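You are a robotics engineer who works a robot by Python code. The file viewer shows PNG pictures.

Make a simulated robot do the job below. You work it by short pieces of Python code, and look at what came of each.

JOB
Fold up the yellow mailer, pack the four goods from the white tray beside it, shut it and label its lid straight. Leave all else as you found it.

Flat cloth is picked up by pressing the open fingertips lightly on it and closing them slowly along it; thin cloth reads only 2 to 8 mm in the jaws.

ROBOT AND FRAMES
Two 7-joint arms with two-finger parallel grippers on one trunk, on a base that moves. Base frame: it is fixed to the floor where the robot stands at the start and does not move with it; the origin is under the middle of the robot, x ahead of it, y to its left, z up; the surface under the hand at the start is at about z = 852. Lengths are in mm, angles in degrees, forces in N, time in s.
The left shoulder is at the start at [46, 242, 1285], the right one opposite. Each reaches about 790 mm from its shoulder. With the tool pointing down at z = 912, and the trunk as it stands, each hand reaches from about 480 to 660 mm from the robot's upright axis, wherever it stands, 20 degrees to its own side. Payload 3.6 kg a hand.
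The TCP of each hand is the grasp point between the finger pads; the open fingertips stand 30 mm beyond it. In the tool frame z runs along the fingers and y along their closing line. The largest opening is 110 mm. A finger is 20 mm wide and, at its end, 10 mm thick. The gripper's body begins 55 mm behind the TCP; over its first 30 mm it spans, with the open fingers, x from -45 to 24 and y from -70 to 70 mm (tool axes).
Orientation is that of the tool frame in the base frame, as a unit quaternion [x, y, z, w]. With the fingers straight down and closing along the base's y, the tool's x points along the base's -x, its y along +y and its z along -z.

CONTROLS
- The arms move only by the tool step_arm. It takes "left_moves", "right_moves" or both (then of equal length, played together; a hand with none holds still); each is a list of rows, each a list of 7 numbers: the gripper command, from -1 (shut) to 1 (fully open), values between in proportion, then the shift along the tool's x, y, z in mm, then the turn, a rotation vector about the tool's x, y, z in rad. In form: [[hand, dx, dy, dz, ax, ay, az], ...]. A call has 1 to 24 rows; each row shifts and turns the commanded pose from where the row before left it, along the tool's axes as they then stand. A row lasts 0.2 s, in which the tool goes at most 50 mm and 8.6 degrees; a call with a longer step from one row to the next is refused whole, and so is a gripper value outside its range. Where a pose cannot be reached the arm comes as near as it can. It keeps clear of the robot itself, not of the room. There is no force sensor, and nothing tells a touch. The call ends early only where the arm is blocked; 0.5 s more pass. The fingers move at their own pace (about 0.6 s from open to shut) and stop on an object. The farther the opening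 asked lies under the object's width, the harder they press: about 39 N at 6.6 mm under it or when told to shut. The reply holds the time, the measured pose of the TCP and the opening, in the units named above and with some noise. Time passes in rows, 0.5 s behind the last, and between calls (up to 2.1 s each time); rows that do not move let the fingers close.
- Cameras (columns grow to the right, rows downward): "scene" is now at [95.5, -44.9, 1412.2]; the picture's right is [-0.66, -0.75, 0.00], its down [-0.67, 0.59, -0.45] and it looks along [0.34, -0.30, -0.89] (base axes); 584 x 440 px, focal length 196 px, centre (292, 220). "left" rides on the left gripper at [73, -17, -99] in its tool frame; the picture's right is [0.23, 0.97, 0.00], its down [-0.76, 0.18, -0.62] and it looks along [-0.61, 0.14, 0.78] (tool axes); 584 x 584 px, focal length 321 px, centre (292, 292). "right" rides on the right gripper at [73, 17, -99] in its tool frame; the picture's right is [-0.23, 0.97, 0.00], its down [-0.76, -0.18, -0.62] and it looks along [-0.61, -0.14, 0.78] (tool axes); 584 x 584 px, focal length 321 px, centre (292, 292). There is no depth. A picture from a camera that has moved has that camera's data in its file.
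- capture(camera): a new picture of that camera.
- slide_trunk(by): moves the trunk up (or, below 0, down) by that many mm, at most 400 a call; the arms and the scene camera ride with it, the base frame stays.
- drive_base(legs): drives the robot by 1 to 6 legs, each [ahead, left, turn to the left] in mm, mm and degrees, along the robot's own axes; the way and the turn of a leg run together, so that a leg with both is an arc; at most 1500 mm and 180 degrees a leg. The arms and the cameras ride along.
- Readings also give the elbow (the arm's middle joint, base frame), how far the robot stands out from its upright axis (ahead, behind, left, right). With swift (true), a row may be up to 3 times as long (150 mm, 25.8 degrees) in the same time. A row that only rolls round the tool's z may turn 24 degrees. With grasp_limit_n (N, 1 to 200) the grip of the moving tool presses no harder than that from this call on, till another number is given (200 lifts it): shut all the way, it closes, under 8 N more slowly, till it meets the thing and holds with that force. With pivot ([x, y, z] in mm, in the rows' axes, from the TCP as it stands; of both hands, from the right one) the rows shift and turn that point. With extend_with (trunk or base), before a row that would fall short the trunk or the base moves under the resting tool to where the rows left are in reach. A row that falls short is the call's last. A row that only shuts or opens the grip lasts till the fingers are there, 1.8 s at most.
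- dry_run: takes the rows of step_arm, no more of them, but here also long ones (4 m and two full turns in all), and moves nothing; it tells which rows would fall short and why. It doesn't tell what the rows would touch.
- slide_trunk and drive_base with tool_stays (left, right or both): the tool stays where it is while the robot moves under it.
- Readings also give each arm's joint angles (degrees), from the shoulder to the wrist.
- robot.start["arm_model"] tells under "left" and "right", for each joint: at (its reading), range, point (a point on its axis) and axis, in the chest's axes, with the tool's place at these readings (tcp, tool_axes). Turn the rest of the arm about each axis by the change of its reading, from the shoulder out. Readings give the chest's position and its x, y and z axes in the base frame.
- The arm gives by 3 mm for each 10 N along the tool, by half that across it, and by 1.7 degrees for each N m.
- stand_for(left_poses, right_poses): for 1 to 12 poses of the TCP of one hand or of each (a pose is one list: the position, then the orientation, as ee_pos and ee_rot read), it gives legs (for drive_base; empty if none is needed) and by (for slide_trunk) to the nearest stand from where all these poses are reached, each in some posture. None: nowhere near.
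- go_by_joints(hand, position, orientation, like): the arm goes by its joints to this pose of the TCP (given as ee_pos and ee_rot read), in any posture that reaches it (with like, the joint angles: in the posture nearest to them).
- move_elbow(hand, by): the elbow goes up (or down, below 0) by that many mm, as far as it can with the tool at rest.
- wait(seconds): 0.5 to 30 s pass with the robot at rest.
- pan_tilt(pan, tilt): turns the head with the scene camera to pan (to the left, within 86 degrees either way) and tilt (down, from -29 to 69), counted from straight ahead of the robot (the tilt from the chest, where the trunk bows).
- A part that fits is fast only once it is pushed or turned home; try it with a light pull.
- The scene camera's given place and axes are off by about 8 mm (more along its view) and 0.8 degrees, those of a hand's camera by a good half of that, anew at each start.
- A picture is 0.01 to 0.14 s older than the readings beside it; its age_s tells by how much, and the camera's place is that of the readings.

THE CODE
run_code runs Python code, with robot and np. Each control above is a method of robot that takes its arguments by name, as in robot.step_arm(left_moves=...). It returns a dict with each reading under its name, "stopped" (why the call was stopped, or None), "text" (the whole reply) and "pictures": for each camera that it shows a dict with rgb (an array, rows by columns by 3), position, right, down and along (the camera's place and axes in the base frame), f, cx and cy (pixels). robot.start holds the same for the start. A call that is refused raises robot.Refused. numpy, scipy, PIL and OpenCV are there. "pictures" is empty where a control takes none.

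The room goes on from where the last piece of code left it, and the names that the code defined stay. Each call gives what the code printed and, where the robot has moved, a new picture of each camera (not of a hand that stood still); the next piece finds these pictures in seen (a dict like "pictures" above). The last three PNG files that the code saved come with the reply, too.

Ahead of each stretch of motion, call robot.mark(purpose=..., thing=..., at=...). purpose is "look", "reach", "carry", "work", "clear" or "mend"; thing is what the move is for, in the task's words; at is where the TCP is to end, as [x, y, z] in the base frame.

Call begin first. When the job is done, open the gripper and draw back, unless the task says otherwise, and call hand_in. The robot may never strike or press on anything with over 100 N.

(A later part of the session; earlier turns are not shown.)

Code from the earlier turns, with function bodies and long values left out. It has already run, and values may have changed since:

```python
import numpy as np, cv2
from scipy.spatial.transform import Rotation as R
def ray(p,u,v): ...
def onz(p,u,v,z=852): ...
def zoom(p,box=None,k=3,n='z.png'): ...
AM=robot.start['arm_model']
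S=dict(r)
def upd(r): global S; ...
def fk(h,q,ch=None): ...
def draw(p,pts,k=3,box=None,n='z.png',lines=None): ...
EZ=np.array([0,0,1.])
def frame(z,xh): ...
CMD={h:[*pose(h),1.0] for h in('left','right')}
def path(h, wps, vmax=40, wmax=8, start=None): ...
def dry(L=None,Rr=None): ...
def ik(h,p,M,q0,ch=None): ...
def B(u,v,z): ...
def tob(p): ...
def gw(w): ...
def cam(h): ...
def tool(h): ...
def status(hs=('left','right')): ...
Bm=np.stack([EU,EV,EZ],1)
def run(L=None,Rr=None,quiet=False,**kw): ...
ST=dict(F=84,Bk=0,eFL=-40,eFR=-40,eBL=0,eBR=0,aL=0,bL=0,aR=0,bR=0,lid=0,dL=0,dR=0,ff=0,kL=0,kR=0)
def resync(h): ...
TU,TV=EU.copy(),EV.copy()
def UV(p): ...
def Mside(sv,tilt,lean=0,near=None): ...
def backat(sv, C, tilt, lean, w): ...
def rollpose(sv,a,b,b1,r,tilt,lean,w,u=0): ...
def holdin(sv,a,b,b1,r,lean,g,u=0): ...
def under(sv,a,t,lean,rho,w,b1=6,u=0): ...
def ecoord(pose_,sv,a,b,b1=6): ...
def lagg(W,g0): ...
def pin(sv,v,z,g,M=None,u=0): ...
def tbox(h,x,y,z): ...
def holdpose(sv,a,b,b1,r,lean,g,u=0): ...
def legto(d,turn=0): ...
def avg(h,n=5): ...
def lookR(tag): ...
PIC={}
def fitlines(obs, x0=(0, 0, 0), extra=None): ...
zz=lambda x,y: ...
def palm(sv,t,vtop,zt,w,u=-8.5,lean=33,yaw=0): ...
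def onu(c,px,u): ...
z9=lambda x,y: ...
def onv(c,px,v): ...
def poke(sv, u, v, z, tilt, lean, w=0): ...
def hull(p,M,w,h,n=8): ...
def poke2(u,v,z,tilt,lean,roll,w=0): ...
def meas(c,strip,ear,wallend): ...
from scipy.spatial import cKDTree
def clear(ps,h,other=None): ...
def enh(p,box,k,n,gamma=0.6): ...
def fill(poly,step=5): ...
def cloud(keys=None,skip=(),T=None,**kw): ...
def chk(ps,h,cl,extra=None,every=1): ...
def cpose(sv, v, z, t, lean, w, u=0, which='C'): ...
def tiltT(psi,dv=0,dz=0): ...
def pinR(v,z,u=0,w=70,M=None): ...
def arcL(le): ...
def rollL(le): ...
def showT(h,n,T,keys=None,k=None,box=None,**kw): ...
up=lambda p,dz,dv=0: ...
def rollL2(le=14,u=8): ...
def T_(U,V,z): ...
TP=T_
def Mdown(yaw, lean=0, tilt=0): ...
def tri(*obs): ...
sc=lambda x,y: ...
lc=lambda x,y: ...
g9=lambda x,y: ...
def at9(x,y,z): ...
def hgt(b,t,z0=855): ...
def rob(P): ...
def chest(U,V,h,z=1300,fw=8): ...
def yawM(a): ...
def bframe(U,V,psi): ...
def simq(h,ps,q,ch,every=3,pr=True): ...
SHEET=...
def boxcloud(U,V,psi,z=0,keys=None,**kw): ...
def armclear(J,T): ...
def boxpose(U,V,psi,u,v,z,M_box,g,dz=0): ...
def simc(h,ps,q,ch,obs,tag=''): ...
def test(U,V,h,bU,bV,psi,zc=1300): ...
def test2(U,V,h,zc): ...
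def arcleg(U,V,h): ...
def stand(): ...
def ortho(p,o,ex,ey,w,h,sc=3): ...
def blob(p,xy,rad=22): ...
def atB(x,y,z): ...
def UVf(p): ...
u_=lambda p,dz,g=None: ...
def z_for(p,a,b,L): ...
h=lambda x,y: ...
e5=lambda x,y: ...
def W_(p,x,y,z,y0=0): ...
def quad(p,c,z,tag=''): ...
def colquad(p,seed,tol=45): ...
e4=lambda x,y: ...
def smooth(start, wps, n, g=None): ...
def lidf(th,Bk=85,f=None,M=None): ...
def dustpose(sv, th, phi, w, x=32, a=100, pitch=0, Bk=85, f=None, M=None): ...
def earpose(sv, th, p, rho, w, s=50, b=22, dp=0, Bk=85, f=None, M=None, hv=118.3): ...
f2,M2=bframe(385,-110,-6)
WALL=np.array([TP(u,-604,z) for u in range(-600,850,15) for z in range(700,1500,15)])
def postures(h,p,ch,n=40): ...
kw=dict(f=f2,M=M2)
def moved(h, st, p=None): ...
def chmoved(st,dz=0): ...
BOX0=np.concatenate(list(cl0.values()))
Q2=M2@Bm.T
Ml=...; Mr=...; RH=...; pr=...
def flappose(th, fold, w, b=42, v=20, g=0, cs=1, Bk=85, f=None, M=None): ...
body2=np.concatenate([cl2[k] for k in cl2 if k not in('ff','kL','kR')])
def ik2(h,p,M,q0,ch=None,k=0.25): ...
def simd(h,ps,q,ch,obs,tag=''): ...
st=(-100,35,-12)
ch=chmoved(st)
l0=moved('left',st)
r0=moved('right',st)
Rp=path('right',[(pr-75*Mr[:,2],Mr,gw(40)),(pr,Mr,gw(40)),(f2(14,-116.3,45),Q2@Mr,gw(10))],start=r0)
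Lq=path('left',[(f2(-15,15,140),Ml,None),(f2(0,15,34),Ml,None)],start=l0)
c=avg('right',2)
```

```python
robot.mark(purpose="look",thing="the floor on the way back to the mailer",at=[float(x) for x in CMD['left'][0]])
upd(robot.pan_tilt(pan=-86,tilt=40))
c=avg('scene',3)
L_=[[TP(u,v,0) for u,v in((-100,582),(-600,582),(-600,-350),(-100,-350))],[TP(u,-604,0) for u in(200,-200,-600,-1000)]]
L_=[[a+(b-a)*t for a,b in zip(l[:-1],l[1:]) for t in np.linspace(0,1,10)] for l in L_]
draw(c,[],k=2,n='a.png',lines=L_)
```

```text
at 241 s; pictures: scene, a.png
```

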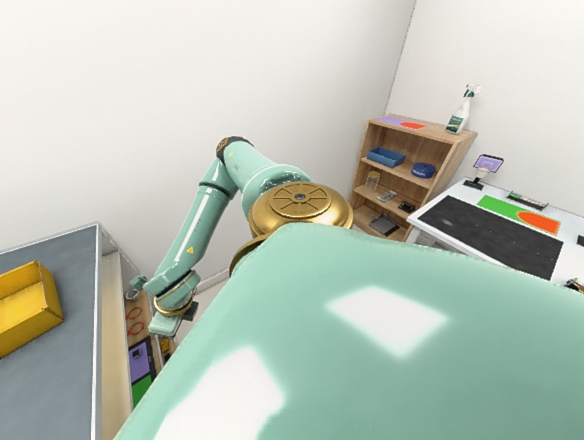

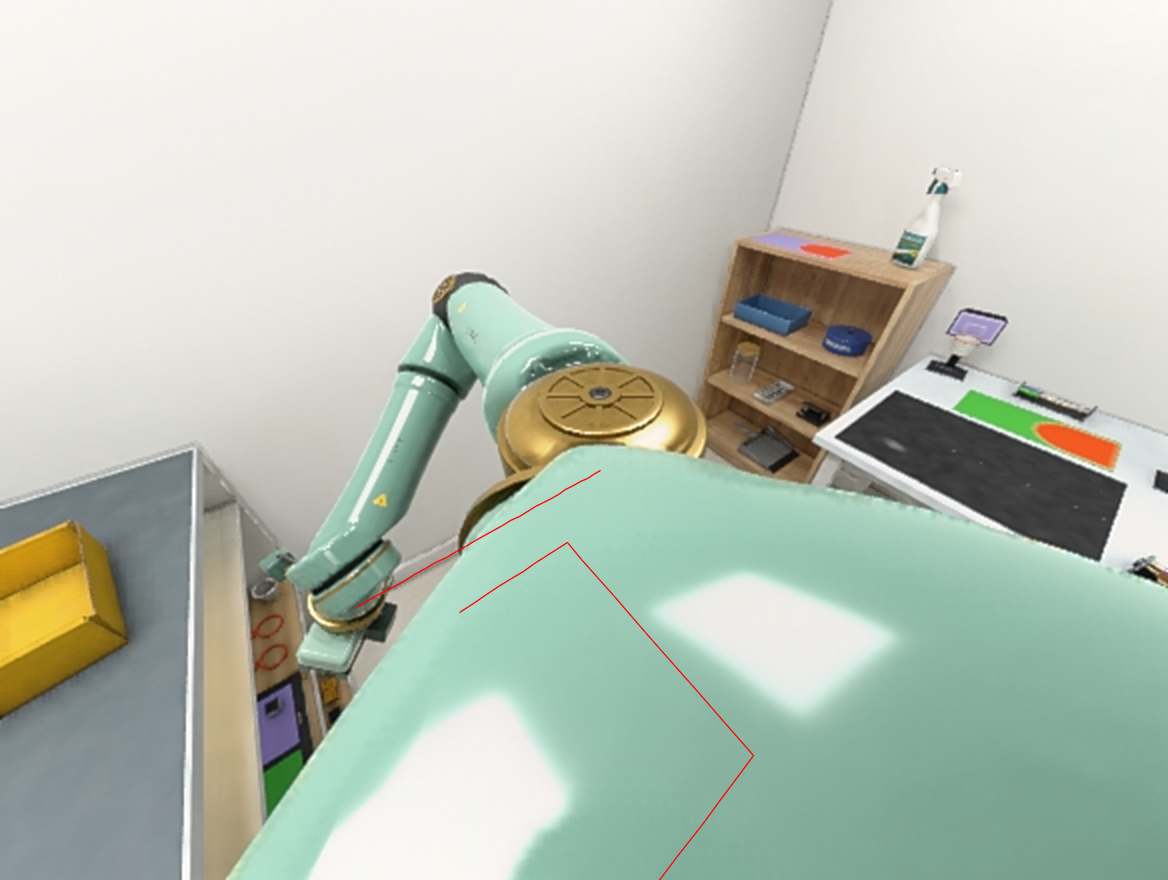

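```python
for z in (650,720,780,860):
    print(z,'desk corner',UVf(onz(c,407,220,z)).round(),'front edge',UVf(onz(c,470,257,z)).round(),'far corner',UVf(onz(c,466,177,z)).round())
d=UVf(ray(c,400,55)); o=UVf(c['position']); print('room corner',(o+d*(-604-o[1])/d[1]).round())
d=UVf(ray(c,368,120)); 
for V_ in(-580,-500,-400): print('shelf top front corner',(o+d*(V_-o[1])/d[1]).round())
```

```text
650 desk corner [-1189.   193.   650.] front edge [-1163.   546.   650.] far corner [-2141.   211.   650.]
720 desk corner [-1088.   219.   720.] front edge [-1064.   541.   720.] far corner [-1957.   235.   720.]
780 desk corner [-1001.   241.   780.] front edge [-979.  536.  780.] far corner [-1799.   256.   780.]
860 desk corner [-885.  270.  860.] front edge [-867.  530.  860.] far corner [-1588.   283.   860.]
room corner [-1982.  -604.  1440.]
shelf top front corner [-1710.  -580.  1005.]
shelf top front corner [-1584.  -500.  1038.]
shelf top front corner [-1427.  -400.  1080.]
at 241 s; pictures: none, as the robot has not moved
```

```python
st=(-100,35,-12)
robot.mark(purpose="carry",thing="the four goods",at=[float(x) for x in moved('left',st)[0]])
upd(robot.pan_tilt(pan=-5,tilt=35))
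leg=arcleg(*st); print(leg)
r=upd(robot.drive_base(legs=[leg])); print(r['stopped'], r['text'][:300])
resync('left'); resync('right'); status(); stand()
```

```text
[164.98017544347883, -537.7793075041291, 30.267324574422112]
None clock: 246.3
left_ee_pos: [306.6, -78.3, 1195.5]
left_ee_rot: [0.772, 0.635, 0.0, 0.002]
left_grip_width: 69.3
left_joint angles: [94.0, 19.3, -73.5, 100.6, -137.0, 134.7, 135.6]
left_elbow: [358.2, 196.3, 1299.7]
right_ee_pos: [103.0, -338.1, 946.2]
right_ee_rot: [0.961, -0.214, 0.169, 0.038]
right
left tcp [-76.9 224.7 342.3] err [0. 0. 0.] rd [-1.3 -1.4  1. ] ang 0.0 w 69.3 elb [ 304.  273. 1300.] q [  94   19  -74  101 -137  135  136]
right tcp [-269.7  -44.1   93.2] err [0. 0. 0.] rd [-0.4 -1.1  0.8] ang 0.0 w 38.1 elb [ -12. -511. 1268.] q [  91   64 -128  134 -164   72   69]
stand [-102.   36.] -12.1 chest z 1295.4
at 246 s; pictures: scene, right, left
```

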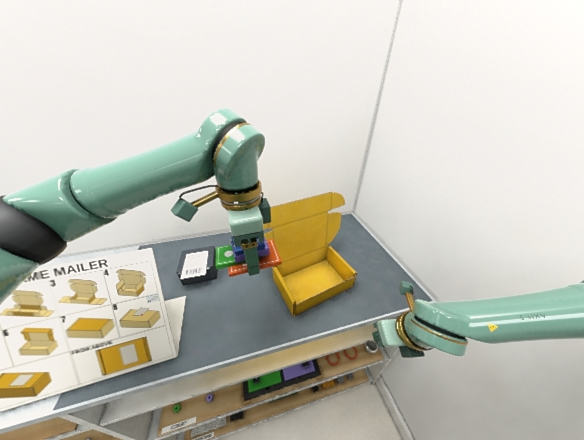

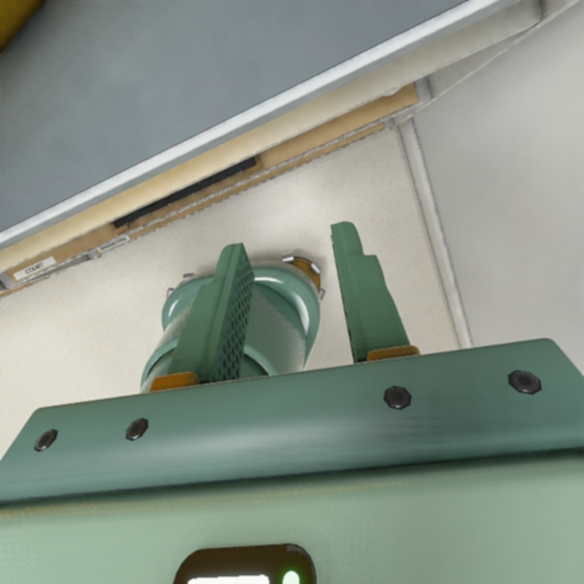

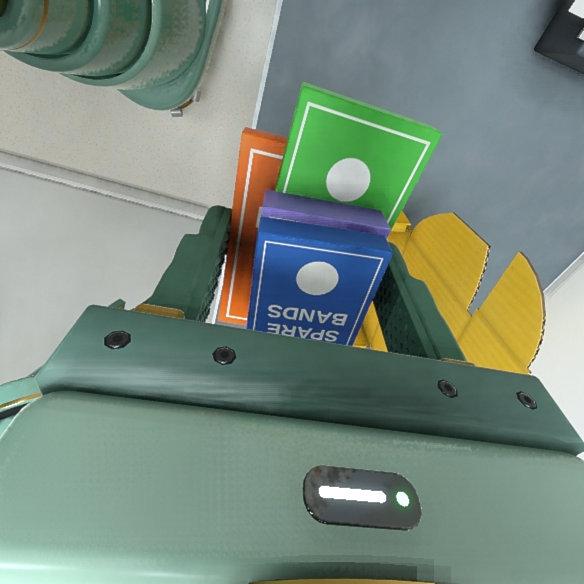

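```python
I=lambda P:P
showT('scene','a.png',I,box=(240,170,390,330),k=6)
showT('left','b.png',I,box=(340,160,584,420),k=3.5)
print(ST)
```

```text
{'F': 85, 'Bk': 85, 'eFL': 90, 'eFR': 91, 'eBL': 90, 'eBR': 86, 'aL': 89, 'bL': 180, 'aR': 89, 'bR': 180, 'lid': 0, 'dL': 0, 'dR': 0, 'ff': 0, 'kL': 0, 'kR': 0}
at 246 s; pictures: a.png, b.png
```

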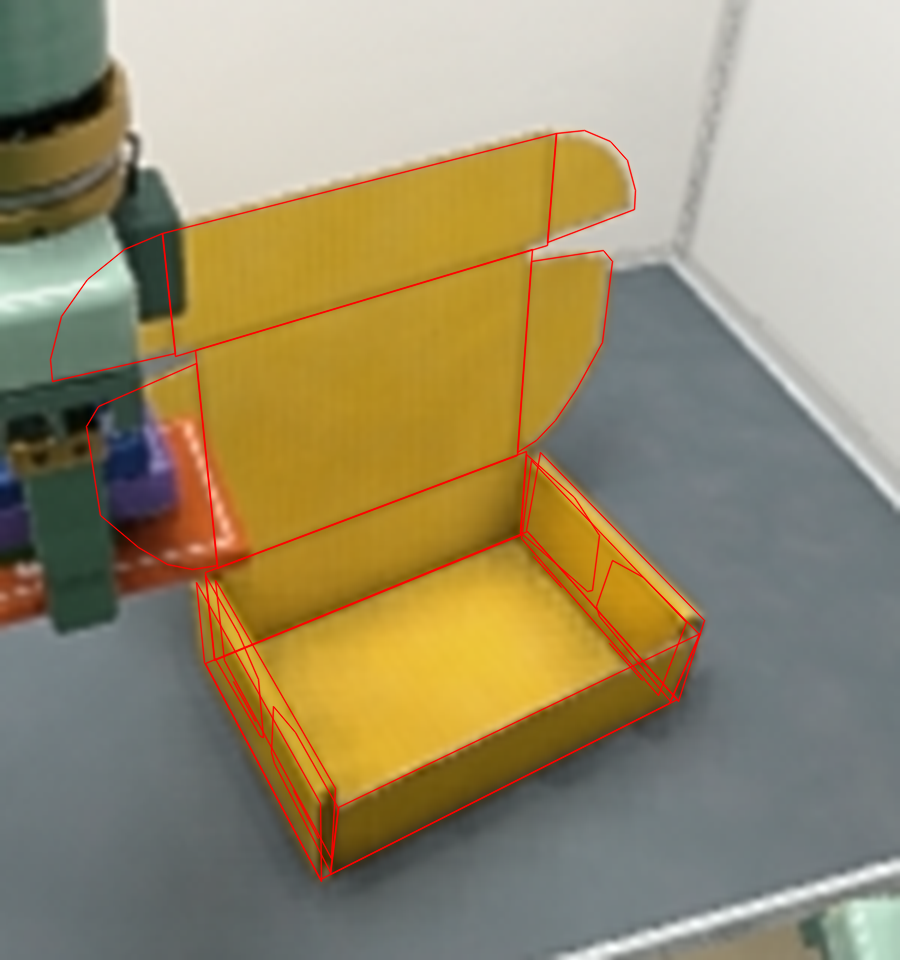

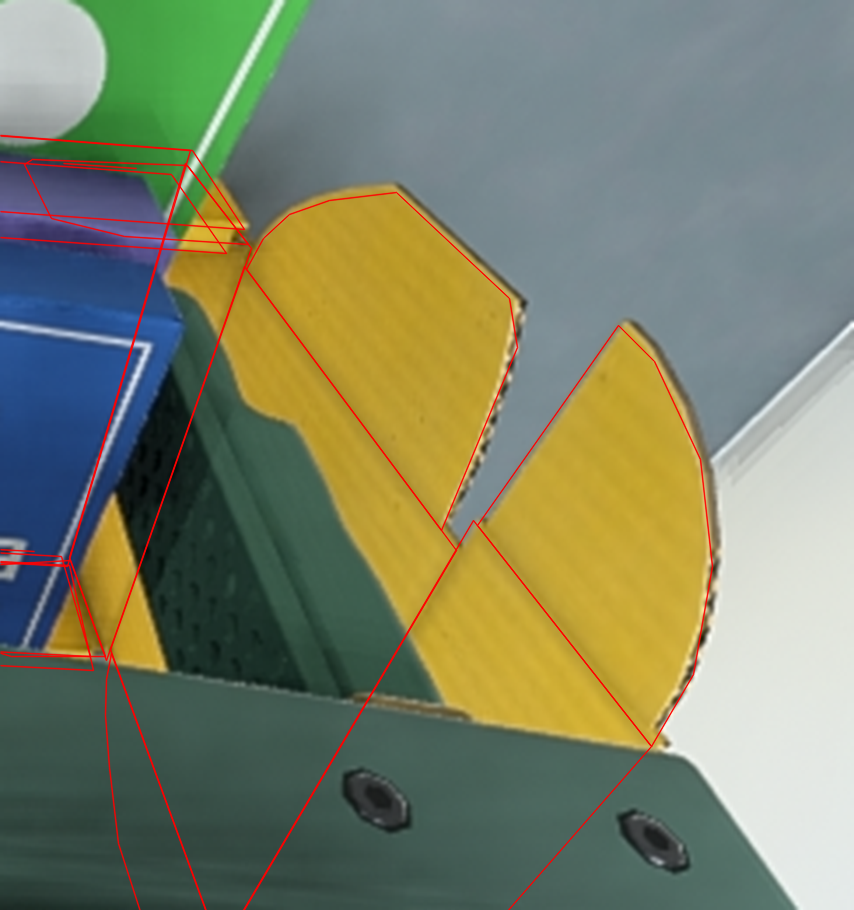

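```python
Mr=Mside(-1,1,22); pr=B(14,-116.3,45)
r0=tuple(CMD['right'])
mid=(B(-110,-105,130),R.from_rotvec(0.65*R.from_matrix(Mr@r0[1].T).as_rotvec()).as_matrix()@r0[1],gw(42))
Rp=smooth(r0,[mid,(pr-72*Mr[:,2],Mr,gw(42)),(pr-35*Mr[:,2],Mr,gw(42)),(pr,Mr,gw(42))],14)
chk(Rp,'right',cloud(),every=1)
simd('right',Rp,S['right_joint angles'],None,{'wall':WALL})
ok=dry(None,Rp)
```

```text
max step 41 deg 3.0
0 [-266  -46   94] w 38 zmin 63 {}
1 [-256  -51   97] w 38 zmin 66 {}
2 [-238  -60  103] w 39 zmin 71 {}
3 [-213  -71  110] w 40 zmin 78 {}
4 [-182  -84  118] w 40 zmin 86 {}
5 [-148  -95  124] w 41 zmin 93 {}
6 [-111 -105  130] w 42 zmin 98 {}
7 [ -71 -112  133] w 42 zmin 101 {}
8 [ -35 -116  128] w 42 zmin 96 {'iR': 21, 'oR': 21, 'eFR': 24}
9 [ -10 -117  108] w 42 zmin 76 {'iR': 2, 'oR': 2, 'eFR': 14, 'eBR': 20}
10 [   0 -117   80] w 42 zmin 48 {'iR': 0, 'eBR': 1, 'oR': 1, 'eFR': 8}
11 [   8 -117   60] w 42 zmin 28 {'eBR': 0, 'iR': 1, 'oR': 1, 'eFR': 6}
12 [  12 -116   49] w 42 zmin 17 {'iR': 0, 'eBR': 1, 'oR': 1, 'eFR': 6, 'base': 15, 'dR': 22, 'lid': 24}
13 [  14 -116   45] w 42 zmin 13 {'iR': 0, 'eBR': 0, 'oR': 1, 'eFR': 7, 'base': 12, 'dR': 20, 'lid': 23}
 14 e 0.2 q [  75   25 -124   50 -163   51   -9] [  89   65  -99  133 -106   72   66] dq 11.0 end [  75   25  -99   50 -106   51   -9] elb [ 139 -376 1194] {'wall': [38, 200]}
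dry 14 every row is in reach
at 246 s; pictures: scene
```

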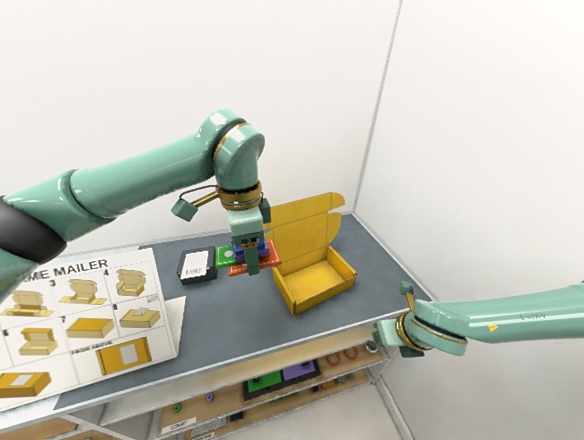

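```python
robot.mark(purpose="reach",thing="the mailer's right wall",at=[float(x) for x in pr])
run(None,Rp+[(pr,Mr,gw(20)),(pr,Mr,gw(7))])
showT('right','a.png',I,keys=['base','F','Bk','oR','iR','lid','dR'],box=(0,0,584,440),k=2)
```

```text
right tcp [  14.  -115.9   45.6] err [-0.   0.4  0.6] rd [-1.2  0.4 -0.4] ang 0.2 w 12.2 elb [ 145. -377. 1213.] q [  79   25 -110   51  -96   45   -7]
at 251 s; pictures: scene, right, a.png
```

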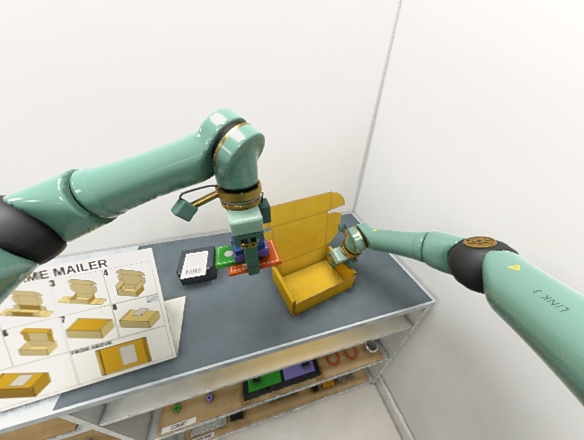

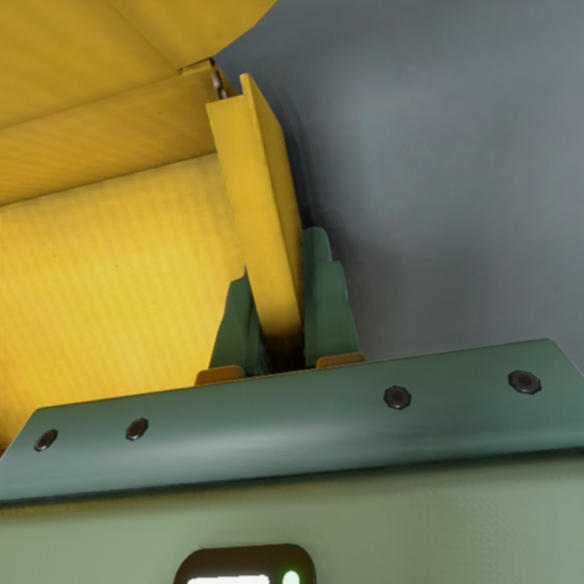

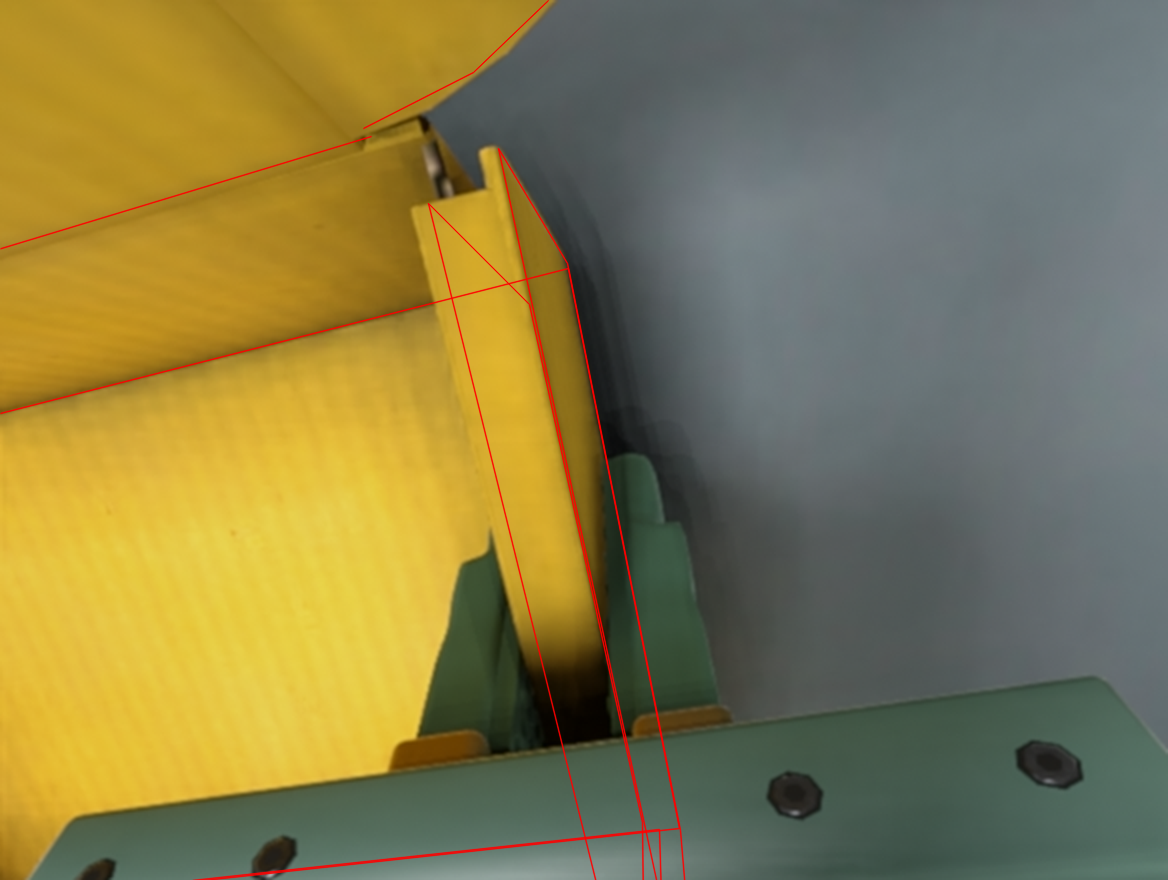

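```python
f2,M2=bframe(385,-118,-6); Q2=M2@Bm.T; Ml=frame(-EZ,M2[:,1])
Rs=smooth(tuple(CMD['right']),[(f2(14,-116.3,45),Q2@Mr,gw(7))],10)
Lq=smooth(tuple(CMD['left']),[(f2(-12,15,150),Ml,CMD['left'][2])],10)
# clearance of the left hand to the moving box and to the right hand
for i in range(10):
    Qi=Rs[i][1]@Mr.T; P=(BOX0-pr)@Qi.T+Rs[i][0]
    H=hull(Lq[i][0],Lq[i][1],69,'left'); HR=hull(Rs[i][0],Rs[i][1],12,'right')
    print(i,round(cKDTree(P).query(H)[0].min()),round(cKDTree(HR).query(H)[0].min()),end=' | ')
print(); simd('left',Lq,S['left_joint angles'],None,{'sheet':SHEET})
if dry(Lq,Rs):
    robot.mark(purpose="carry",thing="the mailer, and the four goods over it",at=[float(x) for x in Rs[-1][0]])
    run(Lq,Rs)
    Bo=f2(0,0,0); Bm=M2.copy(); EU,EV=Bm[:,0].copy(),Bm[:,1].copy()
    showT('left','a.png',I,box=(0,0,584,440),k=2)
    showT('right','b.png',I,keys=['base','F','Bk','oR','iR','lid','dR'],box=(0,0,584,440),k=2)
    showT('scene','c.png',I,box=(220,170,390,350),k=5)
```

```text
max step 17 deg 2.4
max step 32 deg 1.2
0 141 268 | 1 132 247 | 2 121 213 | 3 112 174 | 4 102 137 | 5 89 105 | 6 74 76 | 7 59 53 | 8 50 41 | 9 47 38 | 
 10 e 0.2 q [  85    1  -96   66 -133   97  133] [  95   20  -76  100 -126  131  139] dq 6.0 end [  85    1  -96   66 -126   97  133] elb [ 288  170 1241] {'sheet': [172, 231]}
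dry 10 every row is in reach
left tcp [-39.4 119.3 149.7] err [-1.   0.3 -0.3] rd [-2.4 -0.8 -0.1] ang 0.2 w 69.3 elb [ 282.  173. 1208.] q [  77    0  -84   66 -142  108  127]
right tcp [-52.  -15.3  46.9] err [-1.  -1.   1.9] rd [-1.6 -3.   1.1] ang 0.3 w 12.2 elb [ 141. -393. 1242.] q [  86   28 -121   87 -136   52   60]
at 254 s; pictures: scene, right, left, a.png, b.png, c.png
```

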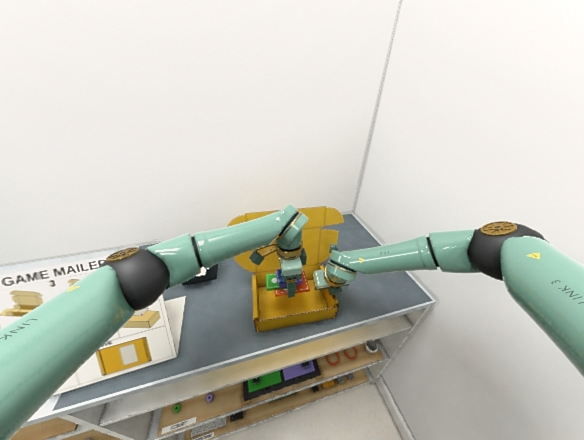

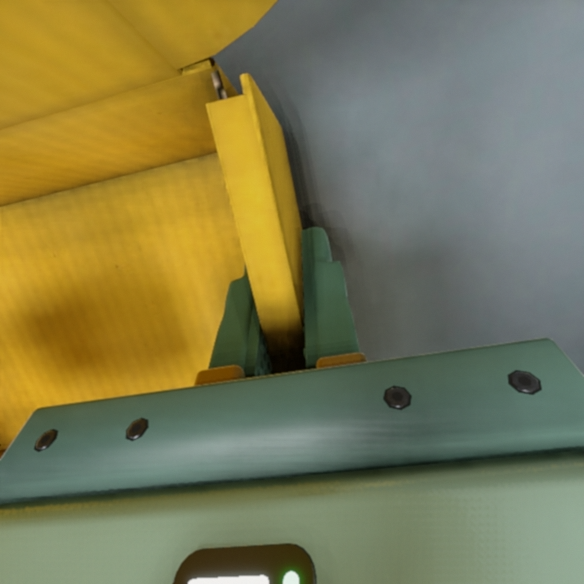

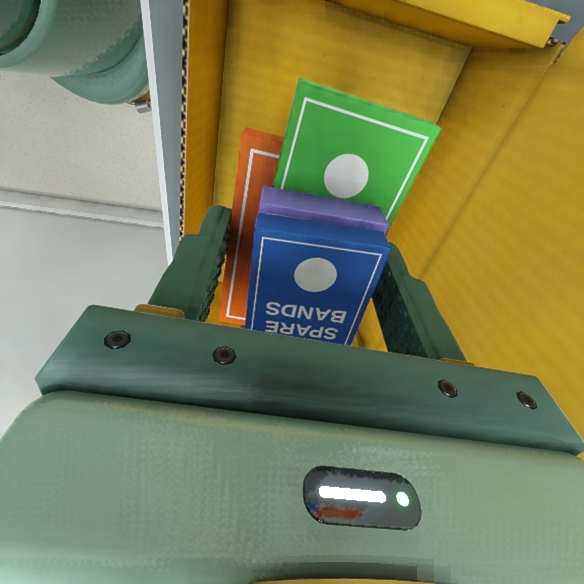

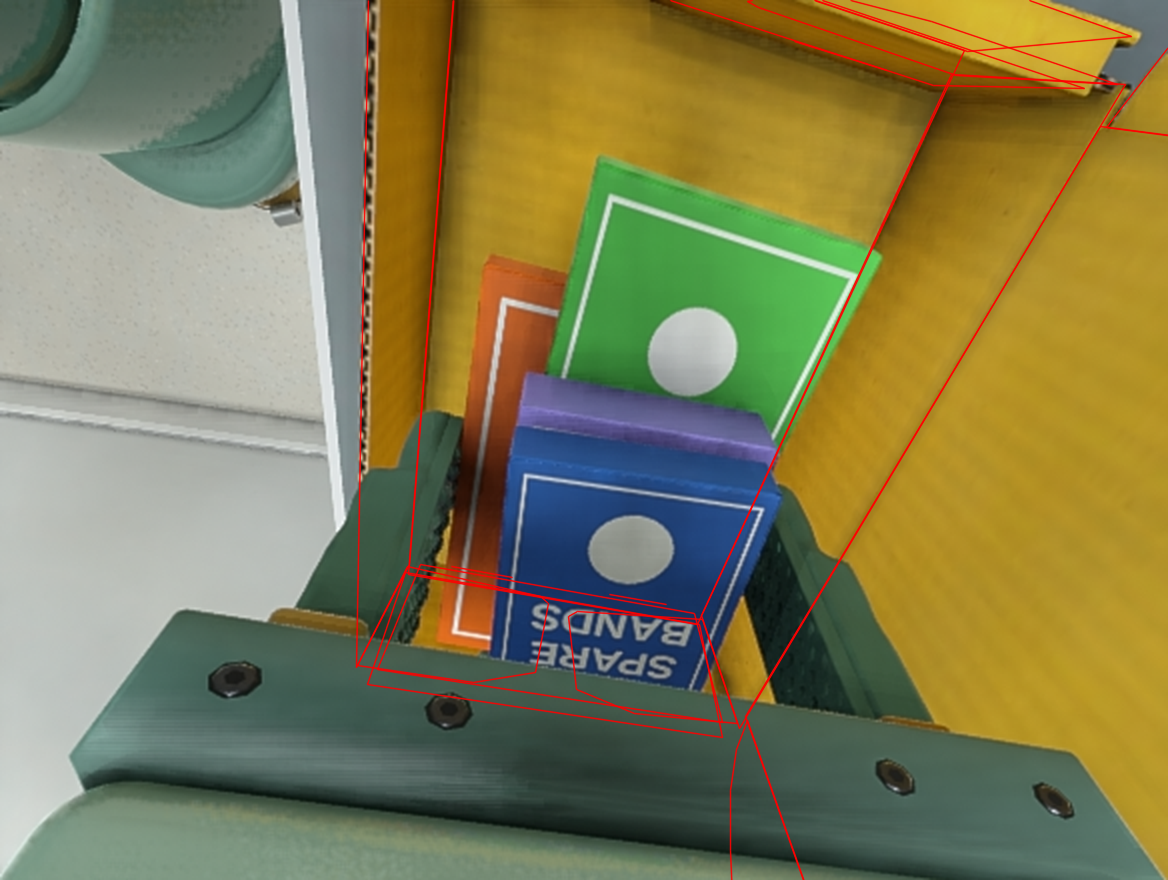

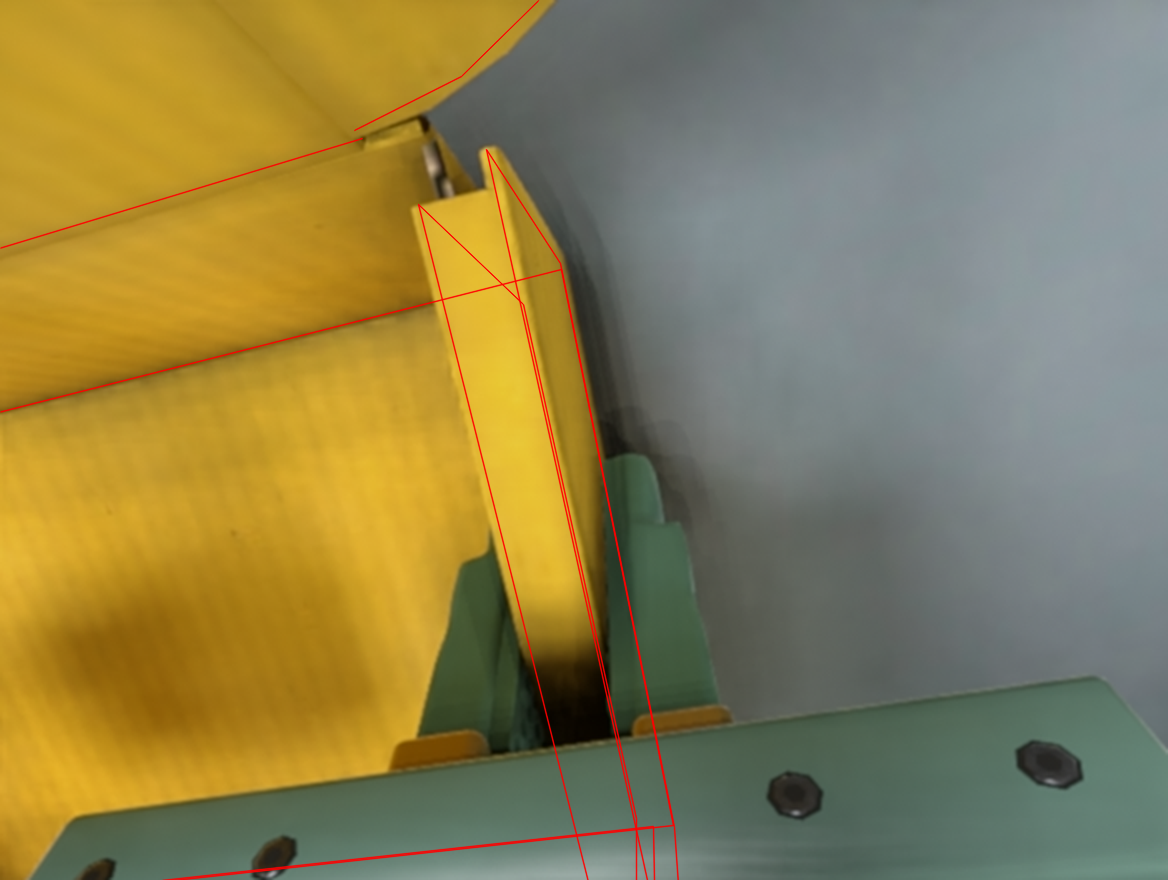

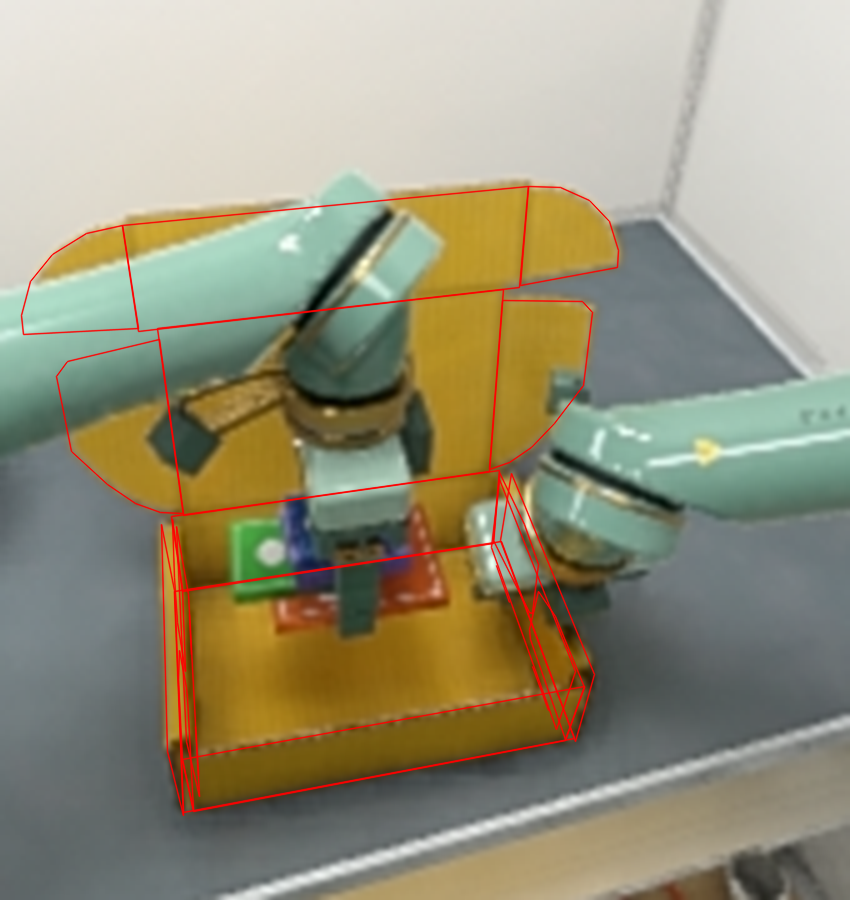

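```python
gL=CMD['left'][2]
Lq=smooth(tuple(CMD['left']),[(B(-5,13,90),Ml,gL),(B(-3,12,33.5),Ml,gL)],9)
Rq=path('right',[(CMD['right'][0]-2*EZ,None,None,2)])
print(clear(Lq,'left')); chk(Lq,'left',cloud(),every=2)
if dry(Lq,Rq):
    robot.mark(purpose="carry",thing="the four goods",at=[float(x) for x in Lq[-1][0]])
    run(Lq,Rq)
```

```text
max step 19 deg 0.0
[40, 39, 39, 35, 32, 31, 31, 31, 31]
0 [-12  15 147] w 64 zmin 117 {}
2 [ -8  14 119] w 64 zmin 90 {}
4 [-4 13 82] w 64 zmin 53 {}
6 [-3 12 47] w 64 zmin 17 {'base': 16}
8 [-3 12 34] w 64 zmin 4 {'base': 2, 'F': 24}
dry 9 every row is in reach
left tcp [-3.8 12.  34.6] err [-0.8  0.   1.1] rd [-0.8 -1.1  0.8] ang 0.0 w 69.3 elb [ 246.  137. 1159.] q [  67   -7  -88   45 -140   90  124]
right tcp [  13.9 -117.3   45.3] err [-0.1 -1.   2.3] rd [ 0.1 -0.7  2.2] ang 0.4 w 12.2 elb [ 142. -396. 1241.] q [  86   28 -121   87 -136   52   60]
at 256 s; pictures: scene, left
```

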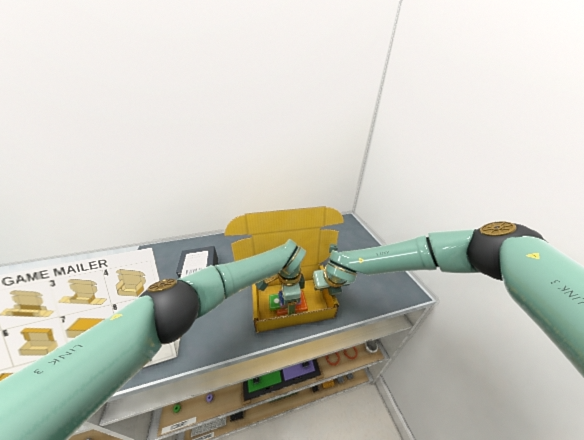

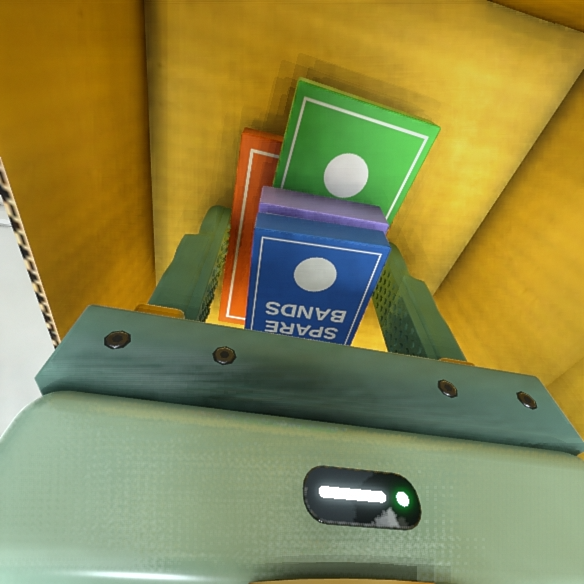

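```python
def Lflap(g_,v_,sl,mx,b=30):
    a=flappose(95,sl,90,b=b,v=v_,g=g_)
    pre=(a[0]-85*a[1][:,2],a[1],a[2])
    up=(B(-3,12,112),Ml,gw(88))
    midM=R.from_rotvec(0.5*R.from_matrix(a[1]@Ml.T).as_rotvec()).as_matrix()@Ml
    A=smooth((CMD['left'][0],Ml,gw(88)),[(B(-3,12,70),Ml,gw(88)),up,(B(-15,75,240),midM,gw(88)),pre,a],20)
    K=[flappose(95,t,0,b=b,v=v_,g=g_) for t in np.linspace(sl,mx,int((mx-sl)/8)+2)[1:]]
    return A,K
clb=cloud(); bodyB=np.concatenate([clb[k] for k in clb if k not in('ff','kL','kR')]); RH=hull(*tool('right'),12,'right')
for g_,v_,sl,mx in((40,72,25,125),(48,65,25,120),(33,75,25,115)):
    A,K=Lflap(g_,v_,sl,mx)
    q=simd('left',A,S['left_joint angles'],None,{'sheet':SHEET,'R':RH,'box':bodyB},'A'); simd('left',K,q,None,{'sheet':SHEET,'R':RH,'box':bodyB},'K')
    dry(A+K,None)
```

```text
max step 43 deg 5.1
A 20 e 0.1 q [  69   -7  -96   45 -136   63  120] [  88   42  -71  103 -109   92  142] dq 11.0 end [  80   32  -75   87 -112   63  123] elb [ 289  339 1235] {'sheet': [126, 108], 'R': [32, 28], 'box': [49, 5]}
K 13 e 22.2 q [  14    3  -76   83 -164  -37   46] [  79   38  -18  110 -116   57  141] dq 38.0 end [  33   25  -58   83 -119  -37   64] elb [ 167  331 1045] {'sheet': [69, 60], 'R': [195, 154], 'box': [48, 14]}
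dry 33 every row is in reach
max step 42 deg 6.0
A 20 e 0.2 q [  69   -7  -96   45 -136   58  113] [  84   43  -66  103 -101   92  142] dq 11.0 end [  75   32  -70   86 -104   58  115] elb [ 282  343 1214] {'sheet': [105, 84], 'R': [32, 28], 'box': [49, 5]}
K 12 e 0.2 q [  28   25  -72   86 -161  -23   82] [  73   38  -42  107 -111   52  131] dq 13.0 end [  32   26  -52   86 -141  -23   82] elb [ 166  340 1046] {'sheet': [63, 47], 'R': [206, 149], 'box': [69, 15]}
dry 32 every row is in reach
max step 43 deg 4.4
A 20 e 0.1 q [  69   -7  -96   45 -136   68  125] [  92   39  -75  102 -114   92  142] dq 11.0 end [  85   30  -79   87 -117   68  127] elb [ 294  329 1255] {'sheet': [143, 127], 'R': [32, 28], 'box': [49, 5]}
K 12 e 89.4 q [   7  -23  -88   93 -164  -22   20] [  84   41   -1  113 -102   63  157] dq 56.0 end [  23   19  -44   93 -102  -22   36] elb [ 123  316 1015] {'sheet': [93, 104], 'R': [185, 150], 'box': [59, 18]}
dry 32 left hand would fall short: row 19, 20, 21, 22, 23, 24 (row 19: joint 5 at its end (1 is at the shoulder); short by 6.0 mm and 7.0 degrees; another posture of the arm reaches the last pose; with extend_with the robot looks for a place from which the rows are in reach)
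at 256 s; pictures: scene
```

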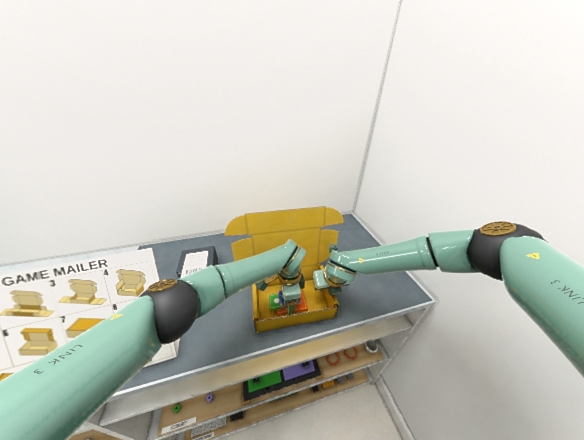

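```python
def hull2(p,M,w,h,n=5,parts=None):
    s=1 if h=='right' else -1;out={}
    def bx(xr,yr,zr):
        ax=[np.linspace(*r_,max(2,int(abs(r_[1]-r_[0])/n)+1)) for r_ in(xr,yr,zr)]
        return np.array(np.meshgrid(*ax)).reshape(3,-1).T
    for sg,nm in((1,'f+'),(-1,'f-')):
        out[nm]=np.concatenate([bx((-10,10),(sg*w/2,sg*(w/2+10)),(30,10)),bx((-10,10),(sg*w/2,sg*(w/2+19)),(10,-55))])
    out['bar']=np.concatenate([bx((-24,24),(-57,57),(-55,-100)),bx((-45,-24),(-16,16),(-60,-97))])
    out['cam']=np.concatenate([bx((55,93),(17*s-18,17*s+18),(-82,-118)),bx((20,70),(17*s-10,17*s+10),(-105,-135))])
    pts=[]
    for z in np.arange(-100,-245,-8):
        rr=40 if z>-150 else 55;t=np.linspace(0,2*np.pi,40);pts.append(np.c_[rr*np.cos(t),rr*np.sin(t),np.full(40,z)])
    out['wr']=np.concatenate(pts)
    return {k:v@M.T+p for k,v in out.items()}
def chk2(ps,h,cls,lim=15,every=1,extra={}):
    for i,q in enumerate(ps):
        if i%every and i!=len(ps)-1: continue
        cl=dict(cls[i] if isinstance(cls,list) else cls); cl.update(extra)
        H=hull2(q[0],q[1],max(0,(q[2]+1)*55),h); d={}
        for k,v in cl.items():
            T=cKDTree(v)
            for kk,P in H.items():
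                x=T.query(P,distance_upper_bound=lim)[0].min()
                if x<lim: d[kk+':'+k]=round(x)
        Hall=np.concatenate(list(H.values())); uv=np.c_[Hall@np.array(TU),Hall[:,2]]; on=uv[:,0]>258
        print(i,np.round(tob(q[0])).astype(int),'w',round((q[2]+1)*55),'tbl',round(uv[on,1].min()-852) if on.any() else '-',dict(sorted(d.items(),key=lambda x:x[1])))
A,K=Lflap(48,65,25,120)
chk2(A,'left',clb,lim=25)
ts=np.linspace(25,120,len(K)+1)[1:]
chk2(K,'left',[cloud(ff=t) for t in ts],lim=25)
```

```text
max step 42 deg 6.0
0 [-3 12 36] w 88 tbl 6 {'f+:base': 5, 'f-:base': 5, 'f-:F': 13, 'f+:B': 19, 'f+:lid': 23}
1 [-3 12 44] w 88 tbl 15 {'f+:base': 13, 'f-:base': 13, 'f-:F': 13, 'f+:B': 19, 'f+:lid': 23}
2 [-3 12 58] w 88 tbl 28 {'f-:F': 14, 'f+:B': 21, 'f+:lid': 23}
3 [-3 12 76] w 88 tbl 47 {'f-:F': 16, 'f+:B': 22, 'f+:lid': 23}
4 [ -3  12 101] w 88 tbl 71 {'f+:lid': 24, 'f-:F': 25}
5 [ -5  14 129] w 88 tbl 97 {}
6 [-11  22 157] w 88 tbl 123 {}
7 [-16  35 185] w 88 tbl 148 {}
8 [-19  53 212] w 88 tbl 174 {}
9 [-15  76 241] w 88 tbl 201 {}
10 [ -2 102 272] w 88 tbl 230 {}
11 [ 17 127 299] w 89 tbl 256 {'f+:kL': 21, 'f+:ff': 23}
12 [ 37 145 320] w 89 tbl 276 {'f+:kL': 12, 'f+:ff': 16}
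13 [ 55 152 329] w 90 tbl 284 {'f+:kL': 21}
14 [ 67 143 323] w 90 tbl 278 {'f+:kL': 21, 'f+:ff': 22}
15 [ 73 127 309] w 90 tbl 265 {'f+:ff': 20, 'f+:kL': 20}
16 [ 76 110 295] w 90 tbl 250 {'f+:ff': 19, 'f+:kL': 19}
17 [ 78  98 284] w 90 tbl 239 {'f+:ff': 16, 'f+:kL': 16, 'bar:kL': 21}
18 [ 79  90 277] w 90 tbl 232 {'bar:kL': 12, 'f+:ff': 15, 'f+:kL': 15}
19 [ 79  87 275] w 90 tbl 230 {'bar:kL': 9, 'f+:ff': 15, 'f+:kL': 15, 'bar:ff': 22}
0 [ 73  87 272] w 0 tbl 243 {'f+:ff': 0, 'f-:ff': 0, 'f+:kL': 0, 'f-:kL': 0, 'bar:kL': 3, 'bar:ff': 17, 'f+:lid': 23, 'f-:lid': 23, 'cam:kL': 23}
1 [ 67  87 268] w 0 tbl 236 {'f+:ff': 0, 'f-:ff': 0, 'f+:kL': 0, 'f-:kL': 0, 'bar:kL': 3, 'bar:ff': 17, 'f+:lid': 23, 'f-:lid': 23, 'cam:kL': 23}
2 [ 62  87 264] w 0 tbl 230 {'f+:ff': 0, 'f-:ff': 0, 'f+:kL': 0, 'f-:kL': 0, 'bar:kL': 3, 'bar:ff': 17, 'f+:lid': 23, 'f-:lid': 23, 'cam:kL': 23}
3 [ 57  87 259] w 0 tbl 223 {'f+:ff': 0, 'f-:ff': 0, 'f+:kL': 0, 'f-:kL': 0, 'bar:kL': 3, 'bar:ff': 17, 'f+:lid': 23, 'f-:lid': 23, 'cam:kL': 23}
4 [ 53  87 253] w 0 tbl 214 {'f+:ff': 0, 'f-:ff': 0, 'f+:kL': 0, 'f-:kL': 0, 'bar:kL': 3, 'bar:ff': 17, 'f+:lid': 23, 'f-:lid': 23, 'cam:kL': 23}
5 [ 50  87 247] w 0 tbl 202 {'f+:ff': 0, 'f-:ff': 0, 'f+:kL': 0, 'f-:kL': 0, 'bar:kL': 3, 'bar:ff': 17, 'f+:lid': 23, 'f-:lid': 23, 'cam:kL': 23}
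6 [ 48  87 240] w 0 tbl 190 {'f+:ff': 0, 'f-:ff': 0, 'f+:kL': 0, 'f-:kL': 0, 'bar:kL': 3, 'bar:ff': 17, 'f+:lid': 23, 'f-:lid': 23, 'cam:kL': 23}
7 [ 46  87 233] w 0 tbl 179 {'f+:ff': 0, 'f-:ff': 0, 'f+:kL': 0, 'f-:kL': 0, 'bar:kL': 3, 'bar:ff': 17, 'f+:lid': 23, 'f-:lid': 23, 'cam:kL': 23}
8 [ 46  87 227] w 0 tbl 168 {'f+:ff': 0, 'f-:ff': 0, 'f+:kL': 0, 'f-:kL': 0, 'bar:kL': 3, 'bar:ff': 17, 'f-:lid': 21, 'f+:lid': 22, 'cam:kL': 23}
9 [ 47  87 220] w 0 tbl 139 {'f+:ff': 0, 'f-:ff': 0, 'f+:kL': 0, 'f-:kL': 0, 'bar:kL': 3, 'bar:ff': 17, 'f-:lid': 19, 'f+:lid': 22, 'cam:kL': 23}
10 [ 48  87 213] w 0 tbl 111 {'f+:ff': 0, 'f-:ff': 0, 'f+:kL': 0, 'f-:kL': 0, 'bar:kL': 3, 'f-:lid': 17, 'bar:ff': 17, 'f+:lid': 21, 'cam:kL': 23}
11 [ 51  87 206] w 0 tbl 85 {'f+:ff': 0, 'f-:ff': 0, 'f+:kL': 0, 'f-:kL': 0, 'bar:kL': 3, 'f-:lid': 15, 'bar:ff': 17, 'f+:lid': 20, 'cam:kL': 23}
at 256 s; pictures: none, as the robot has not moved
```

```python
G_=dict(b=38,v=72,g=48)
a=flappose(95,25,90,**G_)
pre=(a[0]-80*a[1][:,2]+6*EZ,a[1],a[2])
midM=R.from_rotvec(0.5*R.from_matrix(a[1]@Ml.T).as_rotvec()).as_matrix()@Ml
A=smooth((CMD['left'][0],Ml,gw(88)),[(B(-3,12,70),Ml,gw(88)),(B(-3,12,112),Ml,gw(88)),(B(-18,75,245),midM,gw(88)),pre,a],20)
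chk2(A[9:],'left',clb,lim=25)
op=[(CMD['left'][0],Ml,gw(88))]
K=[flappose(95,t,0,**G_) for t in np.linspace(25,120,13)[1:]]
q=simd('left',A,S['left_joint angles'],None,{'sheet':SHEET,'R':RH},'A'); simd('left',K,q,None,{'sheet':SHEET,'R':RH,'box':bodyB},'K')
if dry(A+K,None):
    robot.mark(purpose="clear",thing="the four goods",at=[float(x) for x in A[5][0]])
    run(op+A[:6],None,quiet=True)
    PIC['packed']=avg('left',3); zoom(PIC['packed'],(0,0,584,440),2,'a.png')
    robot.mark(purpose="reach",thing="the mailer's front flap",at=[float(x) for x in a[0]])
    run(A[6:],None)
    showT('left','b.png',I,keys=['lid','ff','kL','dL','dR','kR'],box=(0,0,584,440),k=2)
    showT('scene','c.png',I,box=(200,150,390,350),k=5,keys=['base','lid','ff','kL','kR'])
```

```text
max step 43 deg 5.8
0 [-18  76 246] w 88 tbl 206 {}
1 [ -5 103 278] w 88 tbl 236 {}
2 [ 13 128 308] w 89 tbl 265 {}
3 [ 34 147 330] w 89 tbl 286 {'f+:kL': 22}
4 [ 52 155 339] w 90 tbl 295 {}
5 [ 64 148 333] w 90 tbl 289 {}
6 [ 70 132 319] w 90 tbl 274 {'f+:ff': 21, 'f+:kL': 21}
7 [ 73 117 304] w 90 tbl 259 {'f+:ff': 19, 'f+:kL': 19}
8 [ 75 104 292] w 90 tbl 247 {'f+:ff': 17, 'f+:kL': 17}
9 [ 76  97 285] w 90 tbl 240 {'f+:ff': 15, 'f+:kL': 15, 'bar:kL': 22}
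10 [ 76  94 282] w 90 tbl 238 {'f+:ff': 15, 'f+:kL': 15, 'bar:kL': 19}
A 20 e 0.1 q [  69   -7  -96   45 -136   59  113] [  84   44  -66  104 -101   92  142] dq 11.0 end [  76   34  -69   87 -104   59  116] elb [ 281  350 1217] {'sheet': [109, 88], 'R': [32, 28]}
K 12 e 0.2 q [  26   26  -71   88 -161  -24   82] [  74   40  -41  109 -111   52  132] dq 13.0 end [  31   27  -52   88 -141  -24   82] elb [ 160  348 1045] {'sheet': [61, 43], 'R': [213, 150], 'box': [70, 22]}
dry 32 every row is in reach
left tcp [ 75.5  92.1 281.4] err [-0.8 -2.2 -0.8] rd [ 0.2 -3.  -0.4] ang 0.4 w 90.0 elb [ 274.  331. 1178.] q [  66   29  -54   87 -118   72  111]
at 262 s; pictures: scene, left, a.png, b.png, c.png
```

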